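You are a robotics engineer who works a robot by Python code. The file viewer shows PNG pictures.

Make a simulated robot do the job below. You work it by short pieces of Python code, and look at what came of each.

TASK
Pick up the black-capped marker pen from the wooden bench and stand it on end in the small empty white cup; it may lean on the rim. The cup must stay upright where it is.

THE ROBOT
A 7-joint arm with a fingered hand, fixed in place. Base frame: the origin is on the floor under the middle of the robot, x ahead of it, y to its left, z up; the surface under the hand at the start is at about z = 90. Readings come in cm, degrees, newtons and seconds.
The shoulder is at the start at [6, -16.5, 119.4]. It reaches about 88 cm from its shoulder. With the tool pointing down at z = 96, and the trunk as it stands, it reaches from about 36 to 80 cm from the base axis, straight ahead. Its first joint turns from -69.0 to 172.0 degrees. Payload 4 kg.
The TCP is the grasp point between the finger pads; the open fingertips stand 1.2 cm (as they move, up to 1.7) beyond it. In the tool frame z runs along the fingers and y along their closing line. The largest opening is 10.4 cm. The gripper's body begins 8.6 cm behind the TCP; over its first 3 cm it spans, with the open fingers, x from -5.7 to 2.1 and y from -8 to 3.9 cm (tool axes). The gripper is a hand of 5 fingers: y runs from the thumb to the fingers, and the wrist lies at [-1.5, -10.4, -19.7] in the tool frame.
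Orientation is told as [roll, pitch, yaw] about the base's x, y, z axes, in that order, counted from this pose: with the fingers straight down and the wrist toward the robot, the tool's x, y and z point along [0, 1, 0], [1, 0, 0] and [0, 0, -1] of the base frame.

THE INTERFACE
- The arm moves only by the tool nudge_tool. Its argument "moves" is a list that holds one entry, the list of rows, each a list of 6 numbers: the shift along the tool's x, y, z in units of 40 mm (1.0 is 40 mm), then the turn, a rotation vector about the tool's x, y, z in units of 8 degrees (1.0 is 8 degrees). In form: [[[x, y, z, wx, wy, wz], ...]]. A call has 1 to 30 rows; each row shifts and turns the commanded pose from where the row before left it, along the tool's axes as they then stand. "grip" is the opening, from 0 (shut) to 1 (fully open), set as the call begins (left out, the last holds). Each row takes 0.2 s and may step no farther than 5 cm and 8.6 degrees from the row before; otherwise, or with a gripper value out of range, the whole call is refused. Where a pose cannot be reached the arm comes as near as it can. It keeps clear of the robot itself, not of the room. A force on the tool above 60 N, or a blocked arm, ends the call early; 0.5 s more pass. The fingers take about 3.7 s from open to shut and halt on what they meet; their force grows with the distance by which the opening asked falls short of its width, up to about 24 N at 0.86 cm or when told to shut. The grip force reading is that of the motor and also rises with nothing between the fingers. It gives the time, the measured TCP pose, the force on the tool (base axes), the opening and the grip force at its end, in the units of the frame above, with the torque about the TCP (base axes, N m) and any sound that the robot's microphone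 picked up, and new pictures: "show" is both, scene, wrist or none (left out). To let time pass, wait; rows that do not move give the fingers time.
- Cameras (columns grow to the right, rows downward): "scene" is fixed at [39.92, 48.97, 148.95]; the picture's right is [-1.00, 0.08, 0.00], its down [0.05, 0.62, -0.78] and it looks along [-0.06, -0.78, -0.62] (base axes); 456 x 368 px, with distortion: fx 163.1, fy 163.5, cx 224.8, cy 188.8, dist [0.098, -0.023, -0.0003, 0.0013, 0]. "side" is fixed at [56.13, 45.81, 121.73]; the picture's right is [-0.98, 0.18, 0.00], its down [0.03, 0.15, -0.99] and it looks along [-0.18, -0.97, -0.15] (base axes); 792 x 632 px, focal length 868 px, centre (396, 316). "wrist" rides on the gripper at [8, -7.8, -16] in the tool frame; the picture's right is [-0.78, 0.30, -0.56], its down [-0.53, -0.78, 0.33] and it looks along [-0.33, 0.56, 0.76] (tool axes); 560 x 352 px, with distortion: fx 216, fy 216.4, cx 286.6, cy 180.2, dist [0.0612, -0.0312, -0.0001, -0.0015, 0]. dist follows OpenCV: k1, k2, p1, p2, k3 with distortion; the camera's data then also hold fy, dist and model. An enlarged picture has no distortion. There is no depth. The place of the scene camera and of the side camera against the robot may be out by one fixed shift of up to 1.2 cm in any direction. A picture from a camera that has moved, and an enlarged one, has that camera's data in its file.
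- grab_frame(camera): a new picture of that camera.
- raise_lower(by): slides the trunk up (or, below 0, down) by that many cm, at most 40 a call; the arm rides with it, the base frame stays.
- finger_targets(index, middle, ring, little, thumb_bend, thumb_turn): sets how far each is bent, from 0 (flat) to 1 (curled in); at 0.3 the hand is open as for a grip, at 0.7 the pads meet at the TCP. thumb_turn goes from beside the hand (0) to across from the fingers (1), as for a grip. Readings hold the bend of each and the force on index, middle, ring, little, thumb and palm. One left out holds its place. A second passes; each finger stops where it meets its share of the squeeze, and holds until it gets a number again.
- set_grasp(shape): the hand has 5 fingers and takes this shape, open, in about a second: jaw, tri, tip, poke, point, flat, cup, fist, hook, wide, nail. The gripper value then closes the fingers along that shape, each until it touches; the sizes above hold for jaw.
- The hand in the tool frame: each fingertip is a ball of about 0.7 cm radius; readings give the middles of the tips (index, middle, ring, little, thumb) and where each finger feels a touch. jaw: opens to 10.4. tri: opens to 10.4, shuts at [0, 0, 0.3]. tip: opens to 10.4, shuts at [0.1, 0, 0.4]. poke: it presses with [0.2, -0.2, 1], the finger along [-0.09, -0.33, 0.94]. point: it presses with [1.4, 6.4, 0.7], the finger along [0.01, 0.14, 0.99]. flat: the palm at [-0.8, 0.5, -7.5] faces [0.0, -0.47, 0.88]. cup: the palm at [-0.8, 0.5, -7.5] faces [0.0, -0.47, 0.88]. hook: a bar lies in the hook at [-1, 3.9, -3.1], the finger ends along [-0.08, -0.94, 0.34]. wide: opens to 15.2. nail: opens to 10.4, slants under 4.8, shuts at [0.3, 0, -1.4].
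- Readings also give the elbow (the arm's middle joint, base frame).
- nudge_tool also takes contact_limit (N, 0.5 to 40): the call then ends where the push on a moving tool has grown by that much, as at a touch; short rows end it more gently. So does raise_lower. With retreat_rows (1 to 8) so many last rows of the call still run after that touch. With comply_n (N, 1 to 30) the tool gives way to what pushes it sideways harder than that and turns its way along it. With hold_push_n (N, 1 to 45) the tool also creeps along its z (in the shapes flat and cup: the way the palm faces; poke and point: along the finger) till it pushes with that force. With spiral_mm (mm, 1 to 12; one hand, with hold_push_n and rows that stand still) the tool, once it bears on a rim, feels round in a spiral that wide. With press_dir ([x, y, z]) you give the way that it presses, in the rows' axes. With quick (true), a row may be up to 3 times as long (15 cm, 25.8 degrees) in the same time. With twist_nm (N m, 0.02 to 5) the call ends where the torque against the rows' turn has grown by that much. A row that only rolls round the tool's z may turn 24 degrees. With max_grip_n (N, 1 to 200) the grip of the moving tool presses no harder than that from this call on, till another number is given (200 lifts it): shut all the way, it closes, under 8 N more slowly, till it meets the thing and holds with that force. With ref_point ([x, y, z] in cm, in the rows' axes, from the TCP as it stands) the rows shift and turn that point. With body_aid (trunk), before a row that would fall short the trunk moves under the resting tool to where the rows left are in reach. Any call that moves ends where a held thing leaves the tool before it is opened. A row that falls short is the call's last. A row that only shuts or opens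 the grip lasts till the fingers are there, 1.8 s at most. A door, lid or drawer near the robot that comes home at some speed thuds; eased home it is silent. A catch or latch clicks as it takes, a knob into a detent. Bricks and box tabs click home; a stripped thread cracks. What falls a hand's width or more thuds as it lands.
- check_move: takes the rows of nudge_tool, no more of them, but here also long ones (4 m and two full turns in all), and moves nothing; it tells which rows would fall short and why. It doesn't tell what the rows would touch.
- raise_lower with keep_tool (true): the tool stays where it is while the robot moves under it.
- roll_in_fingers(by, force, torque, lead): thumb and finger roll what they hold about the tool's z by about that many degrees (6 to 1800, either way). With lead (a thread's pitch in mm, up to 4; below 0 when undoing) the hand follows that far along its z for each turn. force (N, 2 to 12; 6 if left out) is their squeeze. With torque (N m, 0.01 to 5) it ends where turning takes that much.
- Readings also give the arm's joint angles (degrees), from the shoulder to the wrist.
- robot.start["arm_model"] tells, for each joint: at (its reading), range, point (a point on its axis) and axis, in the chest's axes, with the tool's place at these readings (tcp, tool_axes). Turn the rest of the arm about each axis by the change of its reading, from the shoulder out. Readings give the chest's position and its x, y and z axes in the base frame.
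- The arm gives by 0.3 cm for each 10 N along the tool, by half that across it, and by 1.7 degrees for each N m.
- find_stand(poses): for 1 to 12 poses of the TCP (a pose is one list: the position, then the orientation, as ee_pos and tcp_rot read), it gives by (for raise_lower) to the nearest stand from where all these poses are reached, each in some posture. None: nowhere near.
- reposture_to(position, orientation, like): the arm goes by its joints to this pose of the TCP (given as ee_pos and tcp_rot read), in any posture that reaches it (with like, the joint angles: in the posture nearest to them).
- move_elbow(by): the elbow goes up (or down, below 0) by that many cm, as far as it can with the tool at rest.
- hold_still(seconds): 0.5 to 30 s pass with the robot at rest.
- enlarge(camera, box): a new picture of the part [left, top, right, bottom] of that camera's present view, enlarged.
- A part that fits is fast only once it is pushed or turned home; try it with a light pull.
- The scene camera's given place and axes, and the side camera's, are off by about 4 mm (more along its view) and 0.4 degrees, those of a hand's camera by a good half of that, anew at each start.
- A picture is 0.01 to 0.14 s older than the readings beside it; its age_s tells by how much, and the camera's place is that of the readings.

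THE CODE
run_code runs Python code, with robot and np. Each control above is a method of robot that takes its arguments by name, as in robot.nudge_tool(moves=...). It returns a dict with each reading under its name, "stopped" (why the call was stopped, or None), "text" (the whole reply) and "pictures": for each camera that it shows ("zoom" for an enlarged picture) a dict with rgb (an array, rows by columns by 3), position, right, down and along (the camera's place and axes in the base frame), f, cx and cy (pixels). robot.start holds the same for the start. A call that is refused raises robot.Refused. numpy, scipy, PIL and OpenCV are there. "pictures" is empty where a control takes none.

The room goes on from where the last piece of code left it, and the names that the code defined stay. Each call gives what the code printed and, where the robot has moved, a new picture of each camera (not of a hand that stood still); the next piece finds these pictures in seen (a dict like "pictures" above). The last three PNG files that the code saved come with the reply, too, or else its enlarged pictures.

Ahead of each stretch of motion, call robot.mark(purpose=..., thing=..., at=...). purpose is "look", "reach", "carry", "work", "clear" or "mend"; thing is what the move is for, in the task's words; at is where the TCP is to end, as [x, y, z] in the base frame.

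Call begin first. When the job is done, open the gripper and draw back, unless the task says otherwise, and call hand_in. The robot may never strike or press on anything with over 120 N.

Request:
begin()

```text
The code runs in /workdir/runs/start0.
clock: 0.0
ee_pos: [41.2, -47.14, 117.56]
tcp_rot: [0.0, 0.0, 0.0]
ft_force: [0.5, -0.2, 0.3]
ft_torque: [-0.01, -0.01, 0.05]
opening: 10.37
gripper_force: 0.0
shape: jaw
bend: [0.3, 0.3, 0.3, 0.3, 0.3, 0.97]
finger forces: [0.0, 0.0, 0.0, 0.1, 0.0, 0.0]
fingertips: [[0.62, 5.88, 0.29], [-1.04, 5.91, 0.44], [-2.81, 5.84, 0.03], [-4.28, 5.7, -1.88], [0.01, -5.85, 0.2]]
joint angles: [51.0, 105.0, -27.9, 103.6, 101.3, -73.9, 6.4]
elbow: [1.24, -49.52, 125.81]
trunk travel left (down, up): [-68.9, 22.1]
chest position: [0.17, -0.6, 119.35]
chest axes: [[1.0, 0.0, -0.0008], [0.0, 1.0, 0.0042], [0.0008, -0.0042, 1.0]]
at 0 s; pictures: scene, wrist, side
```

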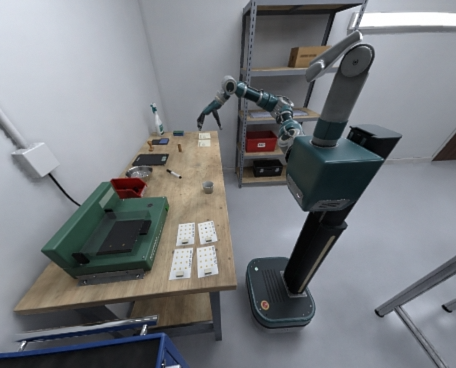

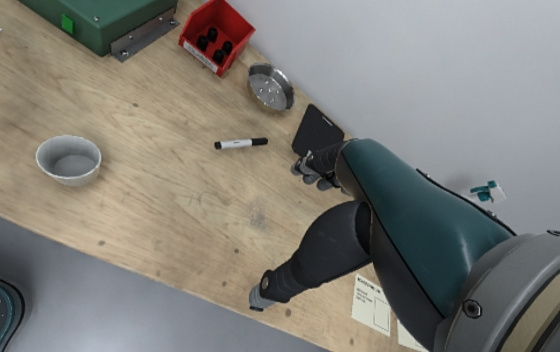

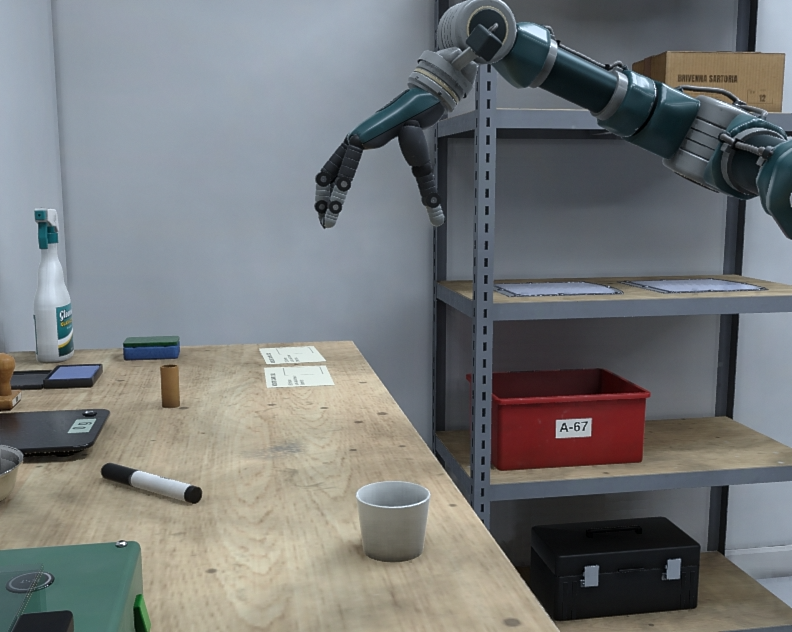

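```python
import json
s=robot.start
print(s.keys())
for k,v in s['pictures'].items():
    print(k,{a:b for a,b in v.items() if a!='rgb'})
print(s['arm_model'])
from PIL import Image
z1=robot.enlarge(camera='side',box=[85,440,225,530]); 
z2=robot.enlarge(camera='side',box=[330,460,460,580])
z3=robot.enlarge(camera='wrist',box=[195,115,290,175])
for i,z in enumerate([z1,z2,z3]):
    p=z['pictures']['zoom']; print({a:b for a,b in p.items() if a!='rgb'},p['rgb'].shape)
    Image.fromarray(p['rgb']).save(f'z{i}.png')
```

```text
dict_keys(['stopped', 'text', 'clock', 'ee_pos', 'tcp_rot', 'ft_force', 'ft_torque', 'opening', 'gripper_force', 'shape', 'bend', 'finger forces', 'fingertips', 'joint angles', 'elbow', 'trunk travel left (down, up)', 'chest position', 'chest axes', 'pictures', 'arm_model'])
scene {'position': array([ 39.92,  48.97, 148.95]), 'right': array([-0.9971,  0.076 ,  0.    ]), 'down': array([ 0.0472,  0.6195, -0.7836]), 'along': array([-0.0595, -0.7813, -0.6213]), 'f': 163.1, 'cx': 224.8, 'cy': 188.8, 'fy': 163.5, 'dist': array([ 0.098 , -0.023 , -0.0003,  0.0013,  0.    ]), 'model': 'radial', 'age_s': 0.021}
wrist {'position': array([ 33.48, -39.  , 133.56]), 'right': array([ 0.2963, -0.7763,  0.5563]), 'down': array([-0.7776, -0.5344, -0.3316]), 'along': array([ 0.5547, -0.3343, -0.7619]), 'f': 216.0, 'cx': 286.6, 'cy': 180.2, 'fy': 216.4, 'dist': array([ 0.0612, -0.0312, -0.0001, -0.0015,  0.    ]), 'model': 'radial', 'age_s': 0.026}
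side {'position': array([ 56.13,  45.81, 121.73]), 'right': array([-0.984 ,  0.1781,  0.    ]), 'down': array([ 0.0275,  0.1518, -0.988 ]), 'along': array([-0.1759, -0.9722, -0.1543]), 'f': 868.2, 'cx': 396.0, 'cy': 316.0, 'age_s': 0.047}
{'at': [51.03, 105.03, -27.95, 103.58, 101.34, -73.88, 6.4], 'range': [[-66.0, 170.0], [-23.0, 147.0], [-147.0, 147.0], [2.0, 144.0], [-164.0, 164.0], [-115.0, 115.0], [-172.0, 172.0]], 'point': [[5.9, -8.99, 0.03], [5.9, -15.99, 0.06], [3.84, -25.84, 1.77], [0.86, -49.05, 6.55], [10.41, -49.85, 10.68], [30.63, -47.46, 18.35], [33.94, -47.49, 13.96]], 'axis': [[0.0, -1.0, 0.0042], [-0.6283, -0.0033, -0.7779], [-0.2017, -0.9651, 0.167], [-0.3692, 0.2329, 0.8997], [0.9292, 0.1101, 0.3528], [0.0891, -0.9932, 0.0752], [0.6026, -0.0063, -0.798]], 'slides': [False, False, False, False, False, False, False], 'tcp': [41.09, -46.11, -1.37], 'tool_axes': [[-0.0001, 1.0, -0.008], [1.0, 0.0001, 0.001], [0.001, -0.008, -1.0]]}
{'position': array([ 56.13,  45.81, 121.73]), 'right': array([-0.984 ,  0.1781,  0.    ]), 'down': array([ 0.0275,  0.1518, -0.988 ]), 'along': array([-0.1759, -0.9722, -0.1543]), 'f': 4911.5, 'cx': 1759.4, 'cy': -640.1, 'age_s': 0.047} (632, 792, 3)
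{'position': array([ 56.13,  45.81, 121.73]), 'right': array([-0.984 ,  0.1781,  0.    ]), 'down': array([ 0.0275,  0.1518, -0.988 ]), 'along': array([-0.1759, -0.9722, -0.1543]), 'f': 4572.5, 'cx': 401.3, 'cy': -758.4, 'age_s': 0.047} (632, 792, 3)
{'position': array([ 33.48, -39.  , 133.56]), 'right': array([ 0.2963, -0.7763,  0.5563]), 'down': array([-0.7776, -0.5344, -0.3316]), 'along': array([ 0.5547, -0.3343, -0.7619]), 'f': 1269.9, 'cx': 535.8, 'cy': 380.4, 'age_s': 0.026} (350, 560, 3)
at 0 s; pictures: z0.png, z1.png, z2.png
```

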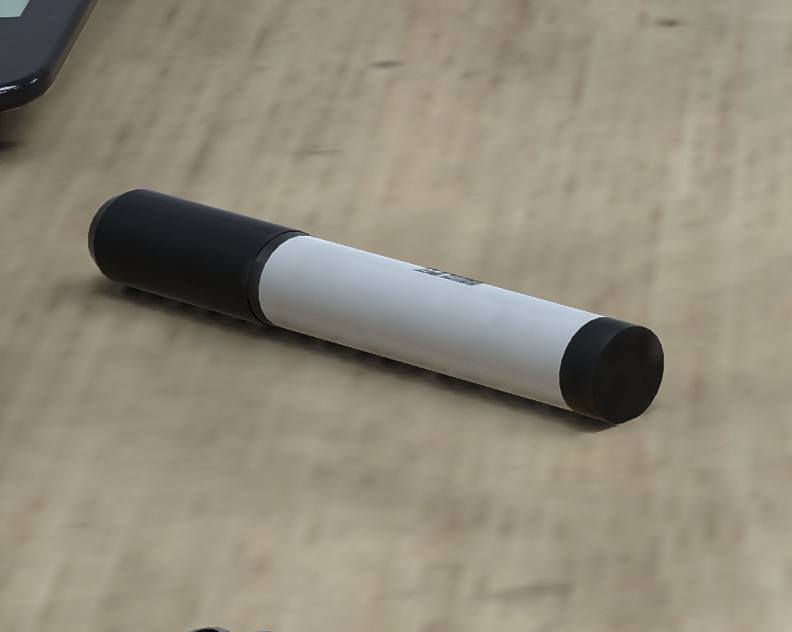

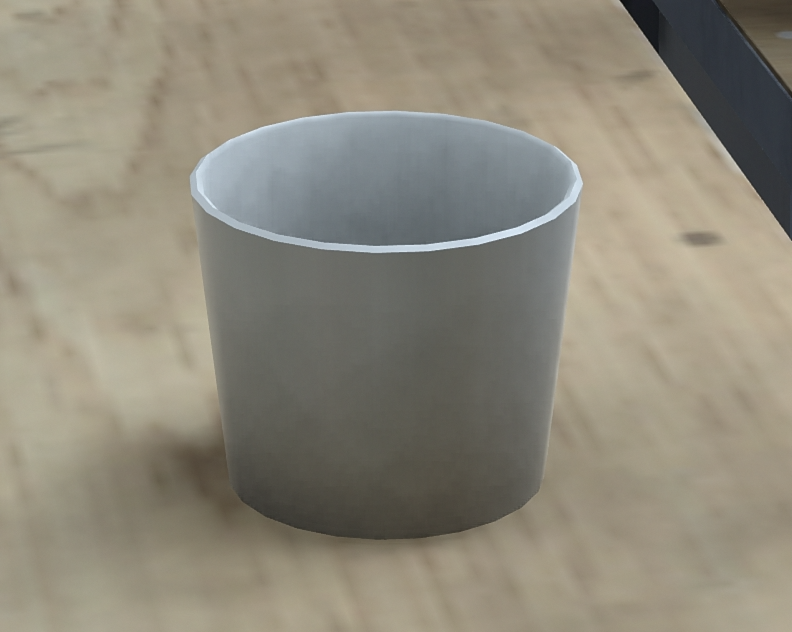

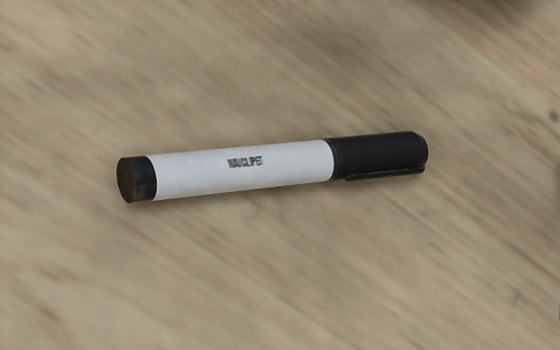

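```python
z4=robot.enlarge(camera='wrist',box=[20,120,125,200]); 
z5=robot.enlarge(camera='scene',box=[155,155,225,205])
z6=robot.enlarge(camera='scene',box=[100,90,260,230])
for i,z in enumerate([z4,z5,z6]):
    p=z['pictures']['zoom']; print({a:b for a,b in p.items() if a!='rgb'},p['rgb'].shape)
    Image.fromarray(p['rgb']).save(f'z{i}.png')
```

```text
{'position': array([ 33.48, -39.  , 133.56]), 'right': array([ 0.2963, -0.7763,  0.5563]), 'down': array([-0.7776, -0.5344, -0.3316]), 'along': array([ 0.5547, -0.3343, -0.7619]), 'f': 971.2, 'cx': 1217.0, 'cy': 263.4, 'age_s': 0.026} (350, 560, 3)
{'position': array([ 39.92,  48.97, 148.95]), 'right': array([-0.9971,  0.076 ,  0.    ]), 'down': array([ 0.0472,  0.6195, -0.7836]), 'along': array([-0.0595, -0.7813, -0.6213]), 'f': 1078.0, 'cx': 454.4, 'cy': 243.9, 'age_s': 0.021} (373, 456, 3)
{'position': array([ 39.92,  48.97, 148.95]), 'right': array([-0.9971,  0.076 ,  0.    ]), 'down': array([ 0.0472,  0.6195, -0.7836]), 'along': array([-0.0595, -0.7813, -0.6213]), 'f': 447.3, 'cx': 343.8, 'cy': 260.9, 'age_s': 0.021} (373, 456, 3)
at 0 s; pictures: z0.png, z1.png, z2.png
```

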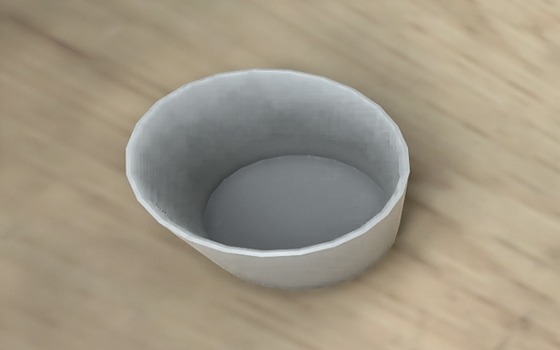

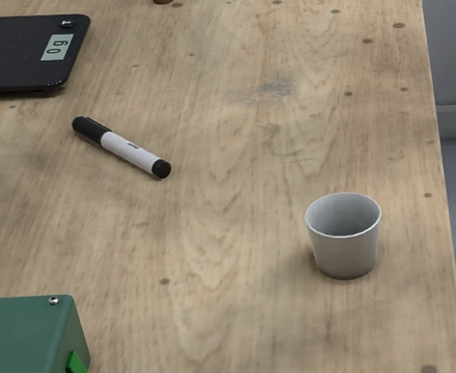

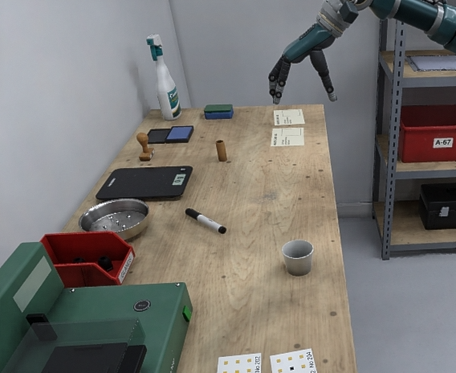

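```python
def cam(z): return z['pictures']['zoom']
def ray(c,u,v):
    d=c['along']+c['right']*(u-c['cx'])/c['f']+c['down']*(v-c['cy'])/c.get('fy',c['f'])
    return np.array(c['position'],float),d/np.linalg.norm(d)
def proj(c,P):
    P=np.atleast_2d(P)-c['position']
    z=P@c['along']
    return np.stack([c['cx']+c['f']*(P@c['right'])/z,c['cy']+c['f']*(P@c['down'])/z],-1)
def tri(*rs):
    A=np.zeros((3,3));b=np.zeros(3)
    for o,d in rs:
        M=np.eye(3)-np.outer(d,d);A+=M;b+=M@o
    p=np.linalg.solve(A,b)
    return p.round(2),[round(float(np.linalg.norm(np.cross(p-o,d))),2) for o,d in rs]
def onz(r,z):
    o,d=r;return (o+d*(z-o[2])/d[2]).round(2)
c1,c2,c3,c4,c5=map(cam,[z1,z2,z3,z4,z5])
print('butt',tri(ray(c1,629,374),ray(c3,126,180),ray(c5,163,170)), tri(ray(c1,629,374),ray(c3,126,180)))
print('cap',tri(ray(c1,108,232),ray(c3,423,149),ray(c5,76,123)),tri(ray(c1,108,232),ray(c3,423,149)))
print('label',tri(ray(c1,448,275),ray(c3,245,162),ray(c5,133,146)))
print('rim',tri(ray(c2,386,181),ray(c4,268,162),ray(c5,343,214)))
from scipy.optimize import least_squares
rim2=[(190,182),(582,183),(386,111),(386,253),(250,233),(520,235),(260,127),(510,127)]
rim4=[(126,160),(409,165),(265,69),(270,257),(165,226),(385,215),(170,92),(370,100)]
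rim5=[(305,215),(382,212),(343,192),(343,237)]
def res(x,sets):
    out=[]
    for c,pts in sets:
        th=np.linspace(0,2*np.pi,1500)
        C=proj(c,np.stack([x[0]+x[3]*np.cos(th),x[1]+x[3]*np.sin(th),np.full_like(th,x[2])],-1))
        dist=np.linalg.norm(x[:3]-c['position'])
        for p in pts: out.append(np.min(np.linalg.norm(C-p,axis=1))*dist/c['f'])
    return out
for sets in ([(c2,rim2),(c4,rim4),(c5,rim5)],[(c2,rim2),(c4,rim4)],[(c2,rim2),(c5,rim5)]):
    r=least_squares(res,[43,-23,95,3],args=(sets,),diff_step=1e-4);print(r.x.round(2),np.round(r.fun,2))
for zz in (89.5,90,90.5):
    print(zz,'cup base front',onz(ray(c2,386,540),zz),onz(ray(c2,231,485),zz),onz(ray(c2,541,485),zz),onz(ray(c5,345,279),zz))
for zz in (90.5,91):
    print(zz,onz(ray(c1,629,374),zz),onz(ray(c3,126,180),zz),onz(ray(c5,163,170),zz))
    print(zz,onz(ray(c1,108,232),zz),onz(ray(c3,423,149),zz),onz(ray(c5,76,123),zz))
```

```text
butt (array([ 61.28, -38.79,  90.56]), [0.41, 0.33, 0.51]) (array([ 61.15, -38.94,  90.92]), [0.2, 0.2])
cap (array([ 71.41, -48.37,  90.52]), [0.41, 0.41, 0.63]) (array([ 71.26, -48.49,  90.93]), [0.19, 0.19])
label (array([ 64.54, -42.07,  91.4 ]), [0.4, 0.36, 0.57])
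rim (array([ 43.82, -24.28,  94.87]), [0.28, 0.23, 0.32])
[ 44.01 -24.51  94.95   3.21] [0.29 0.36 0.17 0.14 0.26 0.02 0.08 0.26 0.23 0.18 0.11 0.12 0.26 0.01
 0.05 0.18 0.24 0.43 0.51 0.5 ]
[ 44.02 -24.59  95.12   3.19] [0.36 0.39 0.02 0.08 0.06 0.22 0.11 0.09 0.14 0.12 0.08 0.08 0.16 0.02
 0.06 0.11]
[ 43.79 -22.96  95.62   3.15] [0.13 0.17 0.05 0.03 0.01 0.06 0.09 0.   0.14 0.18 0.13 0.09]
89.5 cup base front [ 43.92 -23.1   89.5 ] [ 46.09 -25.63  89.5 ] [ 41.01 -24.71  89.5 ] [ 43.89 -21.7   89.5 ]
90 cup base front [ 44.11 -22.03  90.  ] [ 46.24 -24.52  90.  ] [ 41.24 -23.62  90.  ] [ 43.86 -21.1   90.  ]
90.5 cup base front [ 44.29 -20.96  90.5 ] [ 46.4  -23.41  90.5 ] [ 41.47 -22.52  90.5 ] [ 43.83 -20.51  90.5 ]
90.5 [ 61.03 -39.77  90.5 ] [ 61.66 -38.97  90.5 ] [ 61.22 -37.98  90.5 ]
90.5 [ 71.27 -49.39  90.5 ] [ 71.91 -48.63  90.5 ] [ 71.17 -47.18  90.5 ]
91 [ 60.95 -38.4   91.  ] [ 61.33 -38.97  91.  ] [ 61.03 -37.23  91.  ]
91 [ 71.03 -47.86  91.  ] [ 71.46 -48.52  91.  ] [ 70.9  -46.36  91.  ]
at 0 s; pictures: none, as the robot has not moved
```

```python
from scipy.spatial.transform import Rotation as Ro, Slerp
R0=np.array([[0,1,0],[1,0,0],[0,0,-1.]]).T
def Rof(rpy): return Ro.from_euler('xyz',rpy,degrees=True).as_matrix()@R0
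def rpy(R): return Ro.from_matrix(R@R0.T).as_euler('xyz',degrees=True)
def pose(r): return np.array(r['ee_pos'],float),Rof(r['tcp_rot'])
def rows_of(poses):
    out=[]
    for (p,R),(q,S) in zip(poses[:-1],poses[1:]):
        out.append([float(a) for a in np.r_[R.T@(q-p)/4, Ro.from_matrix(R.T@S).as_rotvec(degrees=True)/8]])
    return out
def ease(n,a=0.3):
    t=np.linspace(0,1,2001); v=np.minimum(1,np.minimum(t,1-t)/a+0.08); s=np.cumsum(v); s=(s-s[0])/(s[-1]-s[0])
    return np.interp(np.linspace(0,1,n+1),t,s)
def bez(P,t):
    P=[np.array(p,float) for p in P]
    while len(P)>1: P=[a+(b-a)*t for a,b in zip(P[:-1],P[1:])]
    return P[0]
def path(P,Ra,Rb,n,r0=0,r1=1):
    tt=np.linspace(0,1,400); C=np.array([bez(P,t) for t in tt]); L=np.r_[0,np.cumsum(np.linalg.norm(np.diff(C,axis=0),axis=1))]
    L=L/L[-1] if L[-1]>1e-9 else tt
    sl=Slerp([0,1],Ro.from_matrix([Ra,Rb]))
    return [(bez(P,np.interp(s,L,tt)),sl(np.clip((s-r0)/(r1-r0),0,1)).as_matrix()) for s in ease(n)]
def mx(rows):
    a=np.array(rows);return np.linalg.norm(a[:,:3],axis=1).max()*4,np.linalg.norm(a[:,3:],axis=1).max()*8
butt=np.array([61.3,-38.9,90.9]);cap=np.array([71.4,-48.5,90.9]);u=(cap-butt)/np.linalg.norm(cap-butt)
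yaw=np.degrees(np.arctan2(-u[1],-u[0]))-90
G=butt+2.3*u; Rg=Rof([0,0,yaw]);print(G,yaw)
p0,Ra=pose(robot.start)
pre=np.r_[G[:2],97]
ps=[(p0,Ra),(pre,Rg),(np.r_[G[:2],91.4],Rg),(np.r_[G[:2],100],Rg),(np.array([44,-21,109.]),Rof([70,0,0])),(np.array([44,-20,101.]),Rof([70,0,0]))]
print(robot.check_move(moves=[rows_of(ps)])['text'])
```

```text
[ 62.96708654 -40.4845575   90.9       ] 46.45389546510893
every row is in reach
fingertips at the last pose, as now bent (base frame): [[49.8, -19.4, 101.6], [49.9, -19.8, 99.9], [49.9, -20.8, 98.5], [49.7, -23.1, 97.7], [38.1, -19.7, 101.0]]
at 0 s; pictures: scene, wrist, side
```

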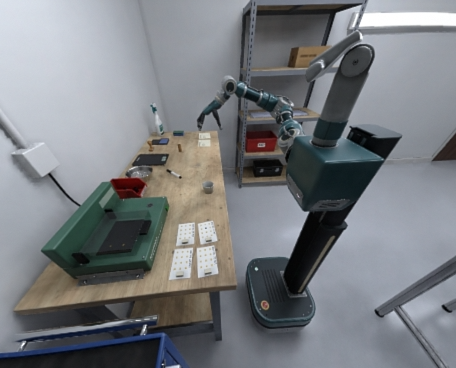

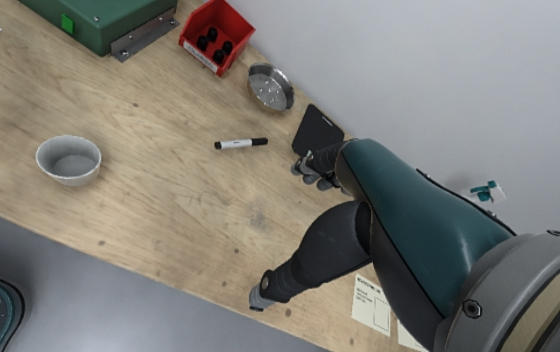

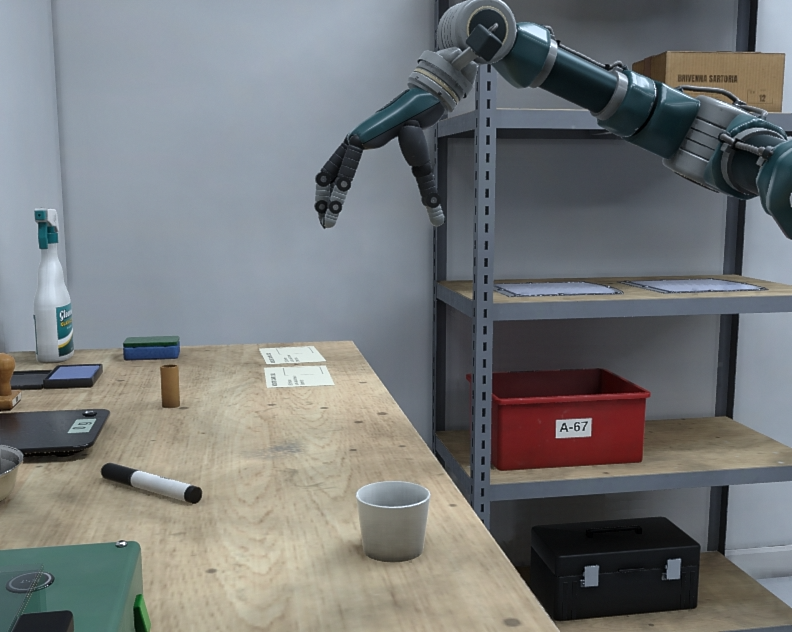

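```python
pre=np.r_[G[:2],95.5]
robot.mark(purpose='reach',thing='black-capped marker pen',at=[float(G[0]),float(G[1]),91.5])
r=robot.set_grasp(shape='tri');print(r['text'])
p0,Ra=pose(r)
rows=rows_of(path([p0,pre+[-3,-1,12],pre],Ra,Rg,14,0,0.85));print(mx(rows))
r=robot.nudge_tool(moves=[rows],grip=0.42);print(r['text'])
```

```text
clock: 0.9
ee_pos: [41.18, -47.16, 117.58]
tcp_rot: [0.1, 0.1, 0.0]
ft_force: [-0.2, -0.4, -0.7]
ft_torque: [0.0, 0.01, -0.03]
opening: 10.2
gripper_force: 0.1
shape: tri
bend: [0.31, 0.3, 0.92, 0.92, 0.3, 0.97]
finger forces: [0.0, 0.0, 0.1, 0.0, 0.1, 0.0]
fingertips: [[0.9, 5.82, 0.35], [-0.94, 5.82, 0.39], [-2.49, -0.77, -4.99], [-3.63, -0.81, -5.59], [0.01, -5.85, 0.2]]
joint angles: [51.0, 105.0, -27.9, 103.5, 101.4, -74.0, 6.3]
elbow: [1.24, -49.52, 125.81]
trunk travel left (down, up): [-68.9, 22.1]
chest position: [0.16, -0.6, 119.35]
chest axes: [[1.0, 0.0, -0.0008], [0.0, 1.0, 0.0042], [0.0008, -0.0042, 1.0]]
(np.float64(3.1233329493213575), np.float64(5.232298299770894))
clock: 4.9
ee_pos: [63.1, -40.53, 95.73]
tcp_rot: [-0.1, 0.1, 46.6]
ft_force: [0.5, 0.5, -0.6]
ft_torque: [-0.02, 0.01, 0.04]
opening: 4.1
gripper_force: 0.1
shape: tri
bend: [0.53, 0.53, 0.95, 0.96, 0.55, 1.0]
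finger forces: [0.1, 0.0, 0.0, 0.0, 0.0, 0.0]
fingertips: [[0.84, 2.89, 0.44], [-0.94, 2.89, 0.37], [-2.53, -0.7, -5.51], [-3.62, -0.79, -6.15], [-0.01, -2.95, 0.31]]
joint angles: [58.0, 50.1, -30.2, 56.2, 83.3, -82.6, -54.3]
elbow: [26.42, -41.8, 109.49]
joints allow a turn about the tool's z of: [180.0, -30.0]
trunk travel left (down, up): [-68.9, 22.1]
chest position: [0.34, -0.51, 119.49]
chest axes: [[1.0, 0.0, -0.0028], [0.0, 1.0, 0.0038], [0.0028, -0.0038, 1.0]]
at 5 s; pictures: scene, wrist, side
```

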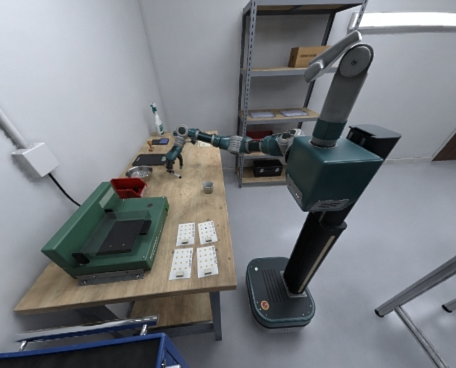

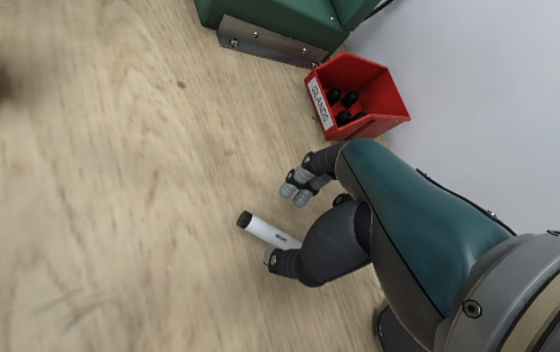

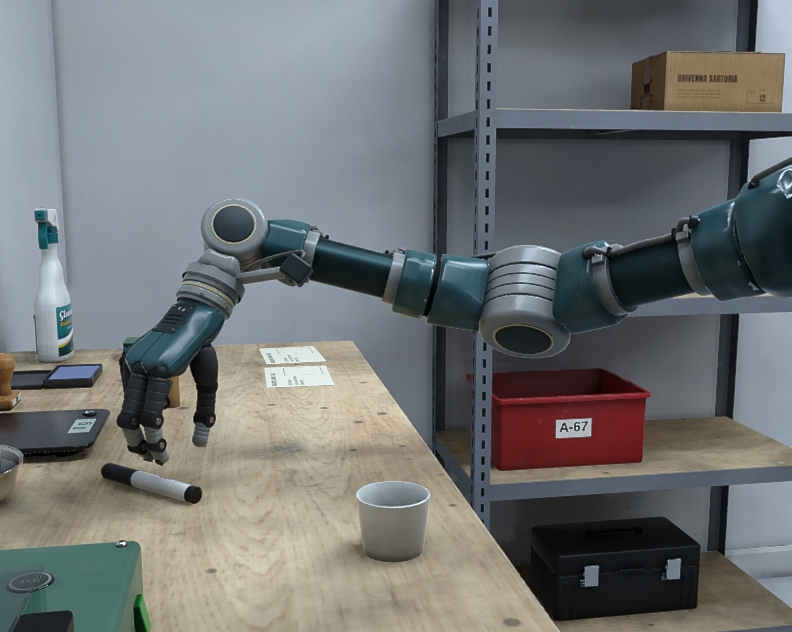

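```python
from PIL import ImageDraw
def show(z,name,pts=(),lines=(),scale=1):
    c=cam(z); im=Image.fromarray(c['rgb']); im=im.resize((int(im.width*scale),int(im.height*scale)),Image.LANCZOS); d=ImageDraw.Draw(im)
    for P,col in pts:
        for x,y in proj(c,P)*scale: d.ellipse([x-2,y-2,x+2,y+2],fill=col)
    for P,col in lines: d.line([tuple(a) for a in proj(c,P)*scale],fill=col)
    im.save(name)
p,R=pose(r); tips=p+np.array(r['fingertips'])@R.T
z7=robot.enlarge(camera='wrist',box=[200,160,360,280]);z8=robot.enlarge(camera='side',box=[85,400,235,520]);z9=robot.enlarge(camera='scene',box=[145,140,215,195])
for i,z in enumerate([z7,z8,z9]): show(z,f'z{i}.png',[(tips,'red'),([butt,cap],'lime')],scale=[2,1,2][i])
```

```text
at 5 s; pictures: z0.png, z1.png, z2.png
```

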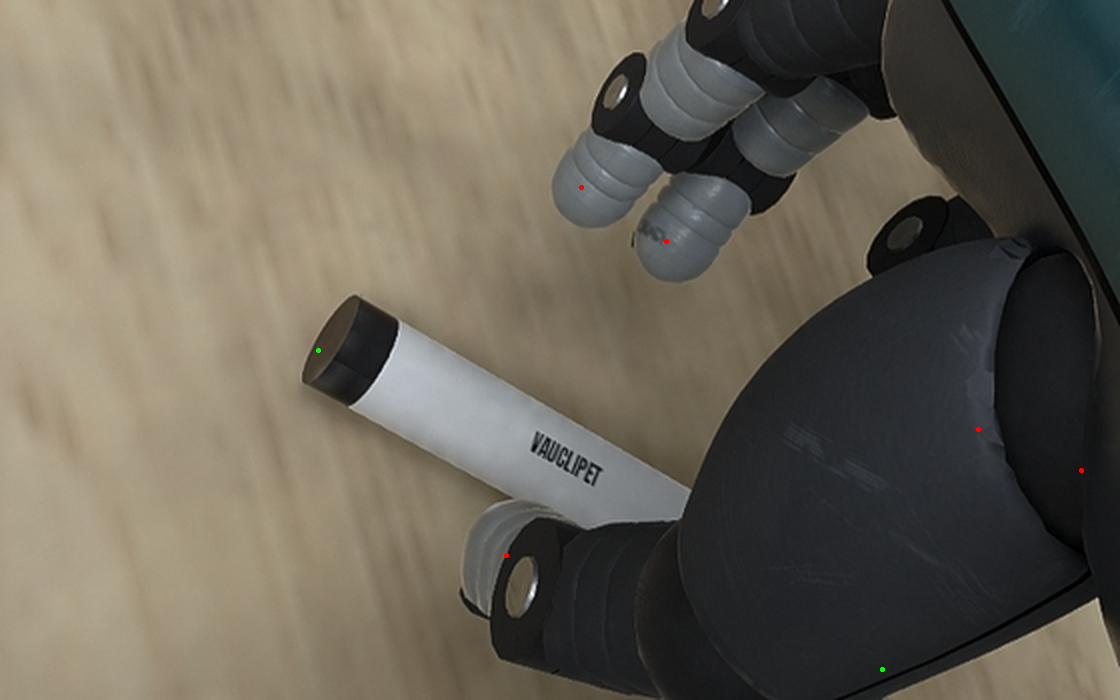

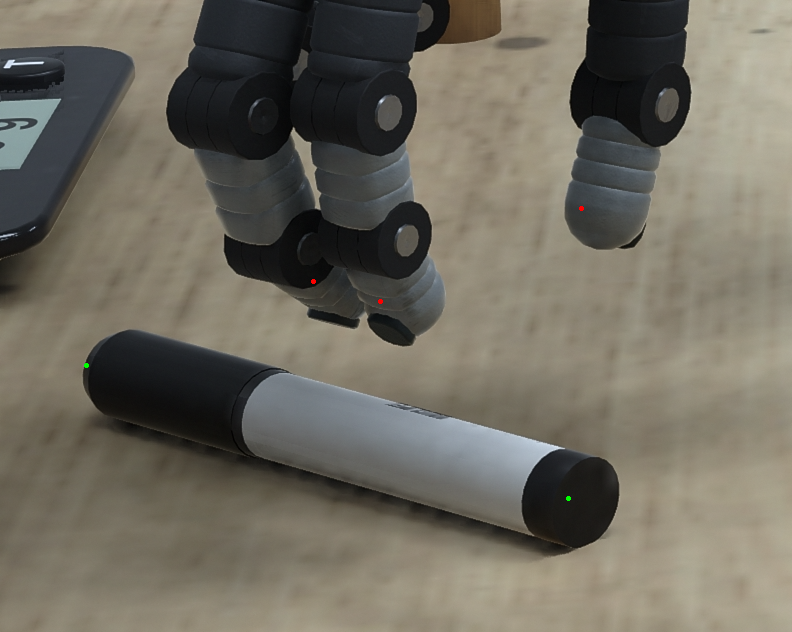

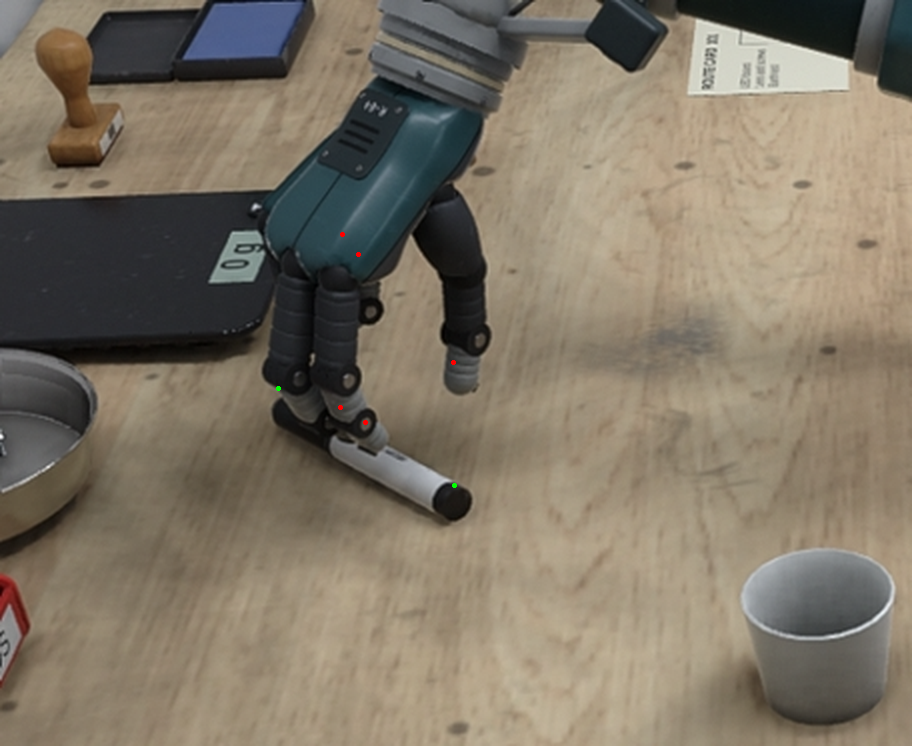

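```python
c7,c8,c9=map(cam,[z7,z8,z9])
def off(c,obs):
    o=[]
    for P,(a,b) in obs:
        q,d=ray(c,a,b); v=P-q; o.append(v-d*(v@d))
    return np.mean(o,0)
dside=off(c8,[(tips[4],(607,207)),(tips[0],(402,296))]); dscene=off(c9,[(tips[4],(230.5,188.5)),(tips[0],(186,217.5))])
dw=off(c7,[(tips[0],(296,93.5)),(tips[1],(338,121))]); dwt=R.T@dw
print(dside,dscene,dw,dwt)
def sh(c,d): c=dict(c);c['position']=c['position']+d;return c
rb=[ray(sh(c8,dside),584,502),ray(sh(c7,dw),165,169),ray(sh(c9,dscene),227,251),ray(sh(c3,R0@dwt),126,180)]
print(tri(*rb),tri(*rb[:3]),tri(*rb[:2]))
print(tri(ray(sh(c1,dside),112,233),ray(sh(c3,R0@dwt),421,149),ray(sh(c5,dscene),78,124)))
print(tri(ray(sh(c8,dside),418,410),ray(sh(c7,dw),283.5,229.5),ray(sh(c3,R0@dwt),245,162)))
b2=tri(*rb[:3])[0]
print(onz(ray(sh(c1,dside),112,233),b2[2]+.05),onz(ray(sh(c5,dscene),78,124),b2[2]+.05))
# marker edges in the wrist view
e1=[ray(sh(c7,dw),*q)[1] for q in [(200,160.5),(344,244)]]; e2=[ray(sh(c7,dw),*q)[1] for q in [(175,203),(256,248.5)]]
n1=np.cross(*e1);n1/=np.linalg.norm(n1);n2=np.cross(*e2);n2/=np.linalg.norm(n2);n=(n1+n2)/2
d=np.cross(n,[0,0,1]);print(np.degrees(np.arctan2(d[1],d[0])), (b2-sh(c7,dw)['position'])@n1,(b2-sh(c7,dw)['position'])@n2)
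print('butt in tool',R.T@(b2-p))
```

```text
[ 0.4300053   0.03800844 -0.02422771] [ 0.26093752 -0.29285177  0.59006355] [-0.12249604  0.04523541 -0.09576014] [ 0.12025031 -0.05113138  0.0956398 ]
(array([ 61.48, -38.78,  90.8 ]), [0.04, 0.08, 0.15, 0.14]) (array([ 61.5 , -38.7 ,  90.86]), [0.05, 0.07, 0.12]) (array([ 61.44, -38.7 ,  90.85]), [0.01, 0.01])
(array([ 71.5 , -48.32,  90.66]), [0.13, 0.07, 0.18])
(array([ 64.71, -42.07,  91.67]), [0.02, 0.1, 0.11])
[ 71.4  -47.95  90.91] [ 71.29 -47.56  90.91]
136.45572751209775 0.798670664393568 -0.8726801971848436
butt in tool [2.42838497 0.23879103 4.86535973]
at 5 s; pictures: none, as the robot has not moved
```

```python
butt=np.array([61.48,-38.72,90.85]); G=butt+2.15*u; tgt=np.r_[G[:2],91.2]
robot.mark(purpose='reach',thing='black-capped marker pen',at=[float(a) for a in tgt])
p,R=pose(r)
rows=rows_of(path([p,tgt+[0,0,2.5],tgt],R,Rg,10))
r=robot.nudge_tool(moves=[rows],contact_limit=3);print(r['text'])
```

```text
clock: 7.9
ee_pos: [62.91, -40.0, 91.19]
tcp_rot: [0.0, 0.0, 46.1]
ft_force: [-0.1, -0.8, 0.8]
ft_torque: [-0.02, 0.0, -0.01]
opening: 4.13
gripper_force: 0.1
shape: tri
bend: [0.53, 0.53, 0.95, 0.96, 0.55, 1.0]
finger forces: [0.1, 0.2, 0.1, 0.1, 0.3, 0.0]
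fingertips: [[0.84, 2.89, 0.44], [-0.94, 2.89, 0.37], [-2.53, -0.7, -5.51], [-3.62, -0.79, -6.15], [-0.01, -2.95, 0.31]]
touch: [-, -, -, -, [0.23, -3.29, 1.14]]
joint angles: [53.8, 49.8, -31.7, 56.1, 84.8, -77.4, -55.6]
elbow: [25.54, -41.98, 107.34]
joints allow a turn about the tool's z of: [180.0, -30.0]
trunk travel left (down, up): [-68.8, 22.2]
chest position: [0.26, -0.47, 119.39]
chest axes: [[1.0, 0.0, -0.0027], [0.0, 1.0, 0.0038], [0.0027, -0.0038, 1.0]]
stopped in row 10: the force on the tool changed by as much as was asked; the commanded pose now lies on the row's line, as far along as the tool got
at 8 s; pictures: scene, wrist, side
```

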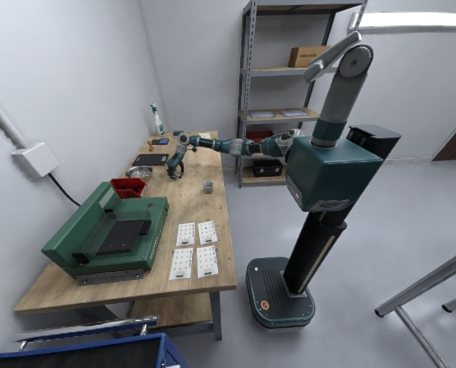

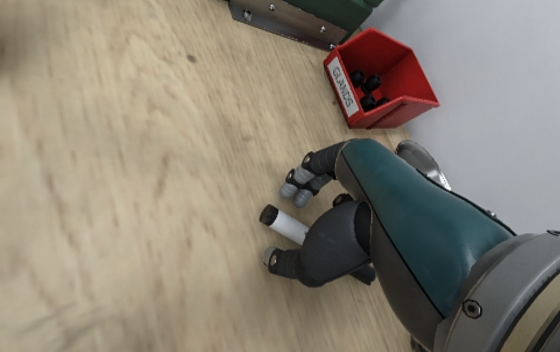

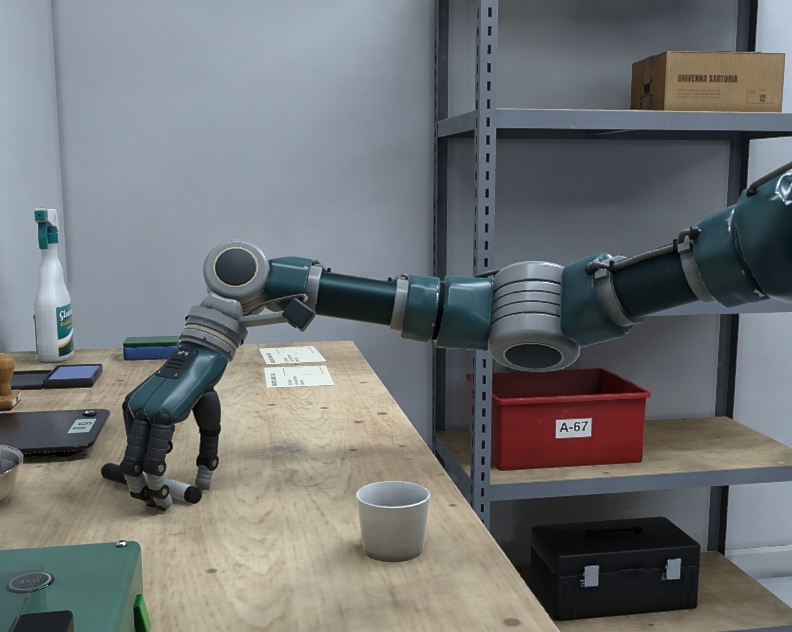

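```python
r=robot.nudge_tool(moves=[[[0,0,0,0,0,0]]],grip=0,max_grip_n=10);print(r['text'])
p,R=pose(r); tips=p+np.array(r['fingertips'])@R.T
z7=robot.enlarge(camera='wrist',box=[230,160,390,290]);z8=robot.enlarge(camera='side',box=[85,410,235,530])
for i,z in enumerate([z7,z8]): show(z,f'z{i}.png',scale=[2,1,2][i])
```

```text
clock: 10.0
ee_pos: [62.9, -40.01, 91.2]
tcp_rot: [0.0, 0.0, 46.1]
ft_force: [-0.4, 0.3, 0.6]
mean force: [0.01, 0.22, 0.31]
ft_torque: [-0.03, 0.0, -0.04]
opening: 1.09
gripper_force: 9.8
shape: tri
bend: [0.66, 0.67, 0.98, 1.0, 0.64, 1.0]
finger forces: [5.0, 5.0, 0.1, 0.0, 9.6, 0.0]
fingertips: [[0.99, 1.08, 0.44], [-0.87, 1.07, 0.41], [-2.46, -0.68, -5.98], [-3.61, -0.73, -6.61], [0.01, -1.58, 0.28]]
touch: [[0.86, 0.77, 0.54], [-0.82, 0.74, 0.39], -, -, [0.17, -0.99, 0.35]]
joint angles: [53.8, 49.9, -31.7, 56.1, 84.9, -77.4, -55.6]
elbow: [25.16, -41.86, 107.54]
joints allow a turn about the tool's z of: [180.0, -30.0]
trunk travel left (down, up): [-68.8, 22.2]
chest position: [0.26, -0.47, 119.39]
chest axes: [[1.0, 0.0, -0.0027], [0.0, 1.0, 0.0038], [0.0027, -0.0038, 1.0]]
at 10 s; pictures: scene, wrist, side, z0.png, z1.png
```

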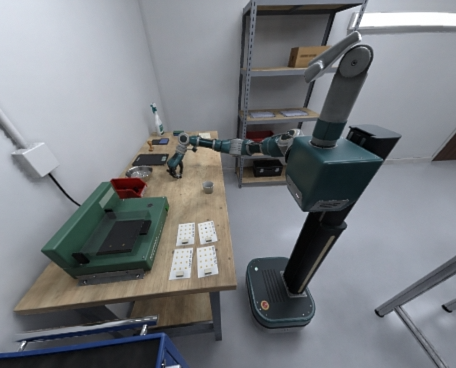

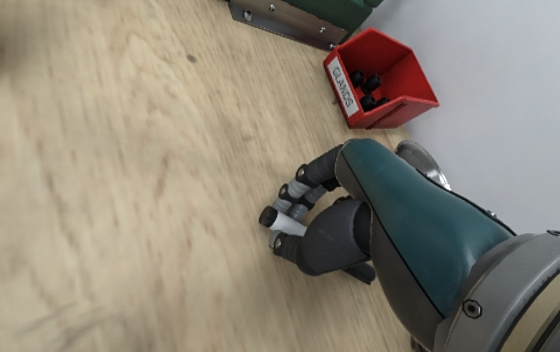

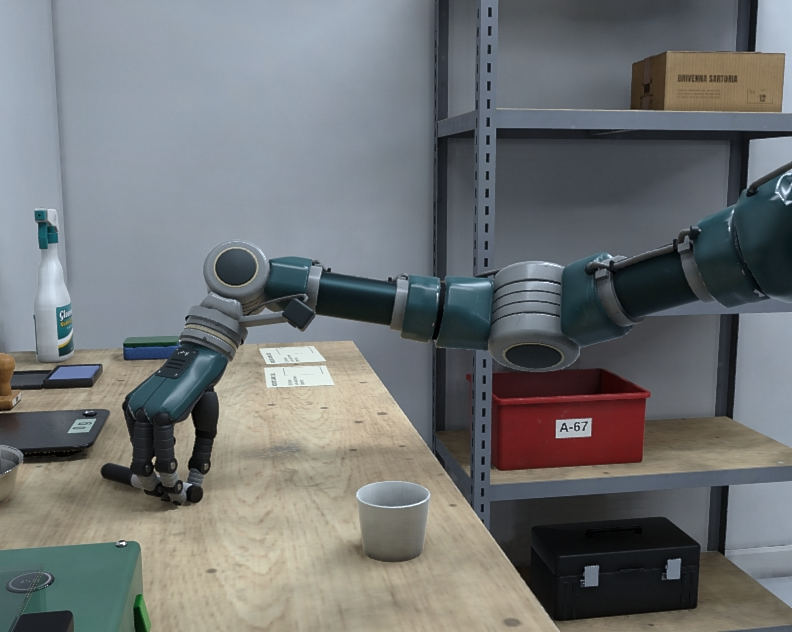

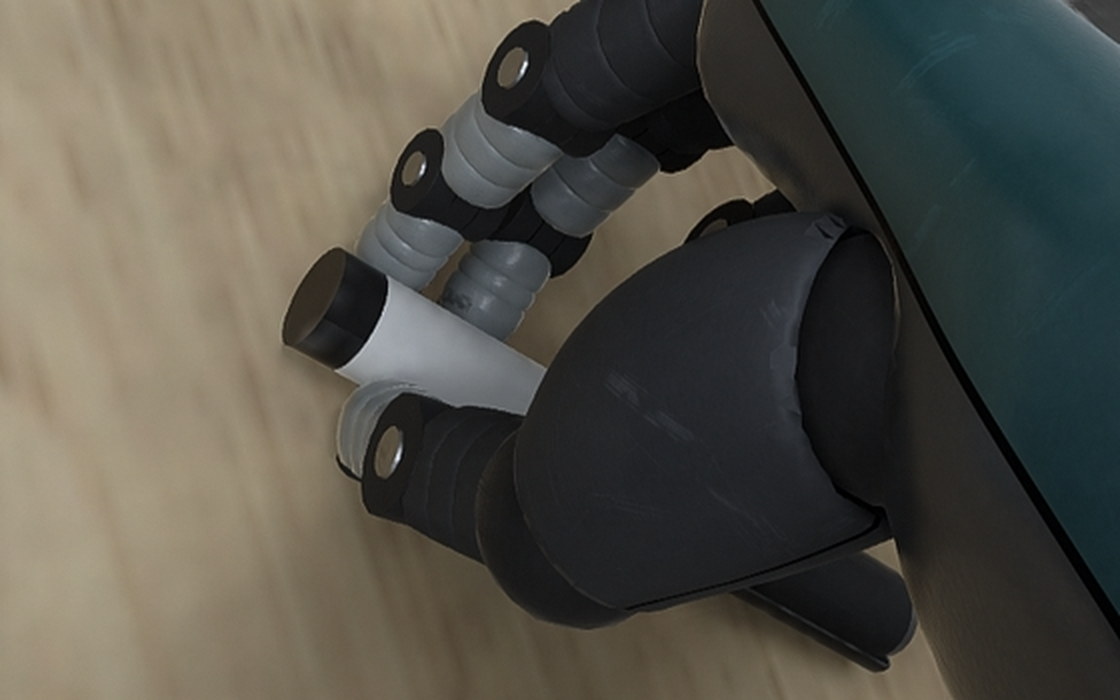

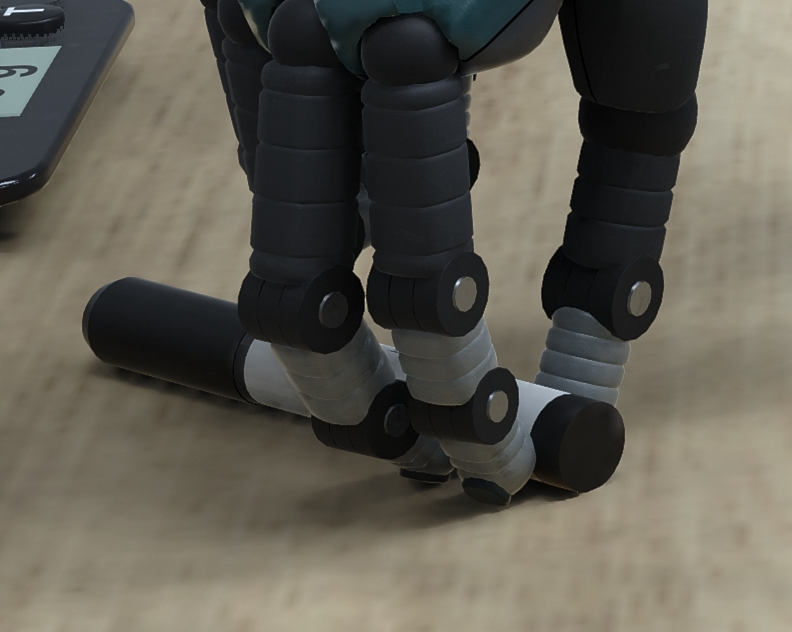

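```python
sets=[(sh(c2,dside),rim2),(sh(c4,R0@dwt),rim4),(sh(c5,dscene),rim5)]
f=least_squares(res,[44,-24,95,3],args=(sets,),diff_step=1e-4);print(f.x.round(2),np.round(f.fun,2)); cup=f.x.copy()
Rp=Rof([72,0,0]); end_t=np.array([-11.7,-0.13,0.33])
over=np.array([cup[0],cup[1]-0.2,97.8])-Rp@end_t; print(over)
robot.mark(purpose='carry',thing='black-capped marker pen',at=[float(over[0]),float(over[1])+0.7,101.8])
p,R=pose(r)
rows=rows_of(path([p,p+[0,0,3],p+[-0.5,0.5,6]],R,R,6))
r=robot.nudge_tool(moves=[rows]);print(r['text'])
z7b=robot.enlarge(camera='wrist',box=[230,160,390,290]);show(z7b,'z0.png',scale=2)
```

```text
[ 44.04 -24.49  95.07   3.19] [0.04 0.03 0.   0.04 0.04 0.04 0.02 0.02 0.03 0.   0.01 0.01 0.02 0.05
 0.04 0.02 0.03 0.12 0.05 0.08]
[ 44.17415529 -21.38955397 109.02933685]
clock: 11.6
ee_pos: [62.49, -39.53, 97.19]
tcp_rot: [0.0, 0.0, 46.1]
ft_force: [-0.5, 0.2, 0.2]
ft_torque: [0.03, 0.02, 0.02]
opening: 1.09
gripper_force: 9.9
shape: tri
bend: [0.67, 0.67, 1.0, 1.0, 0.64, 1.0]
finger forces: [5.5, 4.9, 0.0, 0.1, 10.2, 0.0]
fingertips: [[0.86, 1.05, 0.39], [-0.87, 1.07, 0.41], [-2.52, -0.52, -6.5], [-3.68, -0.6, -7.11], [0.01, -1.58, 0.28]]
touch: [[0.82, 0.61, 0.38], [-0.87, 0.57, 0.46], -, -, [-0.01, -1.05, 0.29]]
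joint angles: [57.9, 51.8, -31.0, 60.7, 84.5, -82.9, -50.2]
elbow: [25.31, -42.86, 109.06]
joints allow a turn about the tool's z of: [190.0, -30.0]
trunk travel left (down, up): [-68.8, 22.2]
chest position: [0.27, -0.48, 119.39]
chest axes: [[1.0, 0.0, -0.0027], [0.0, 1.0, 0.0038], [0.0027, -0.0038, 1.0]]
at 12 s; pictures: scene, wrist, side, z0.png
```

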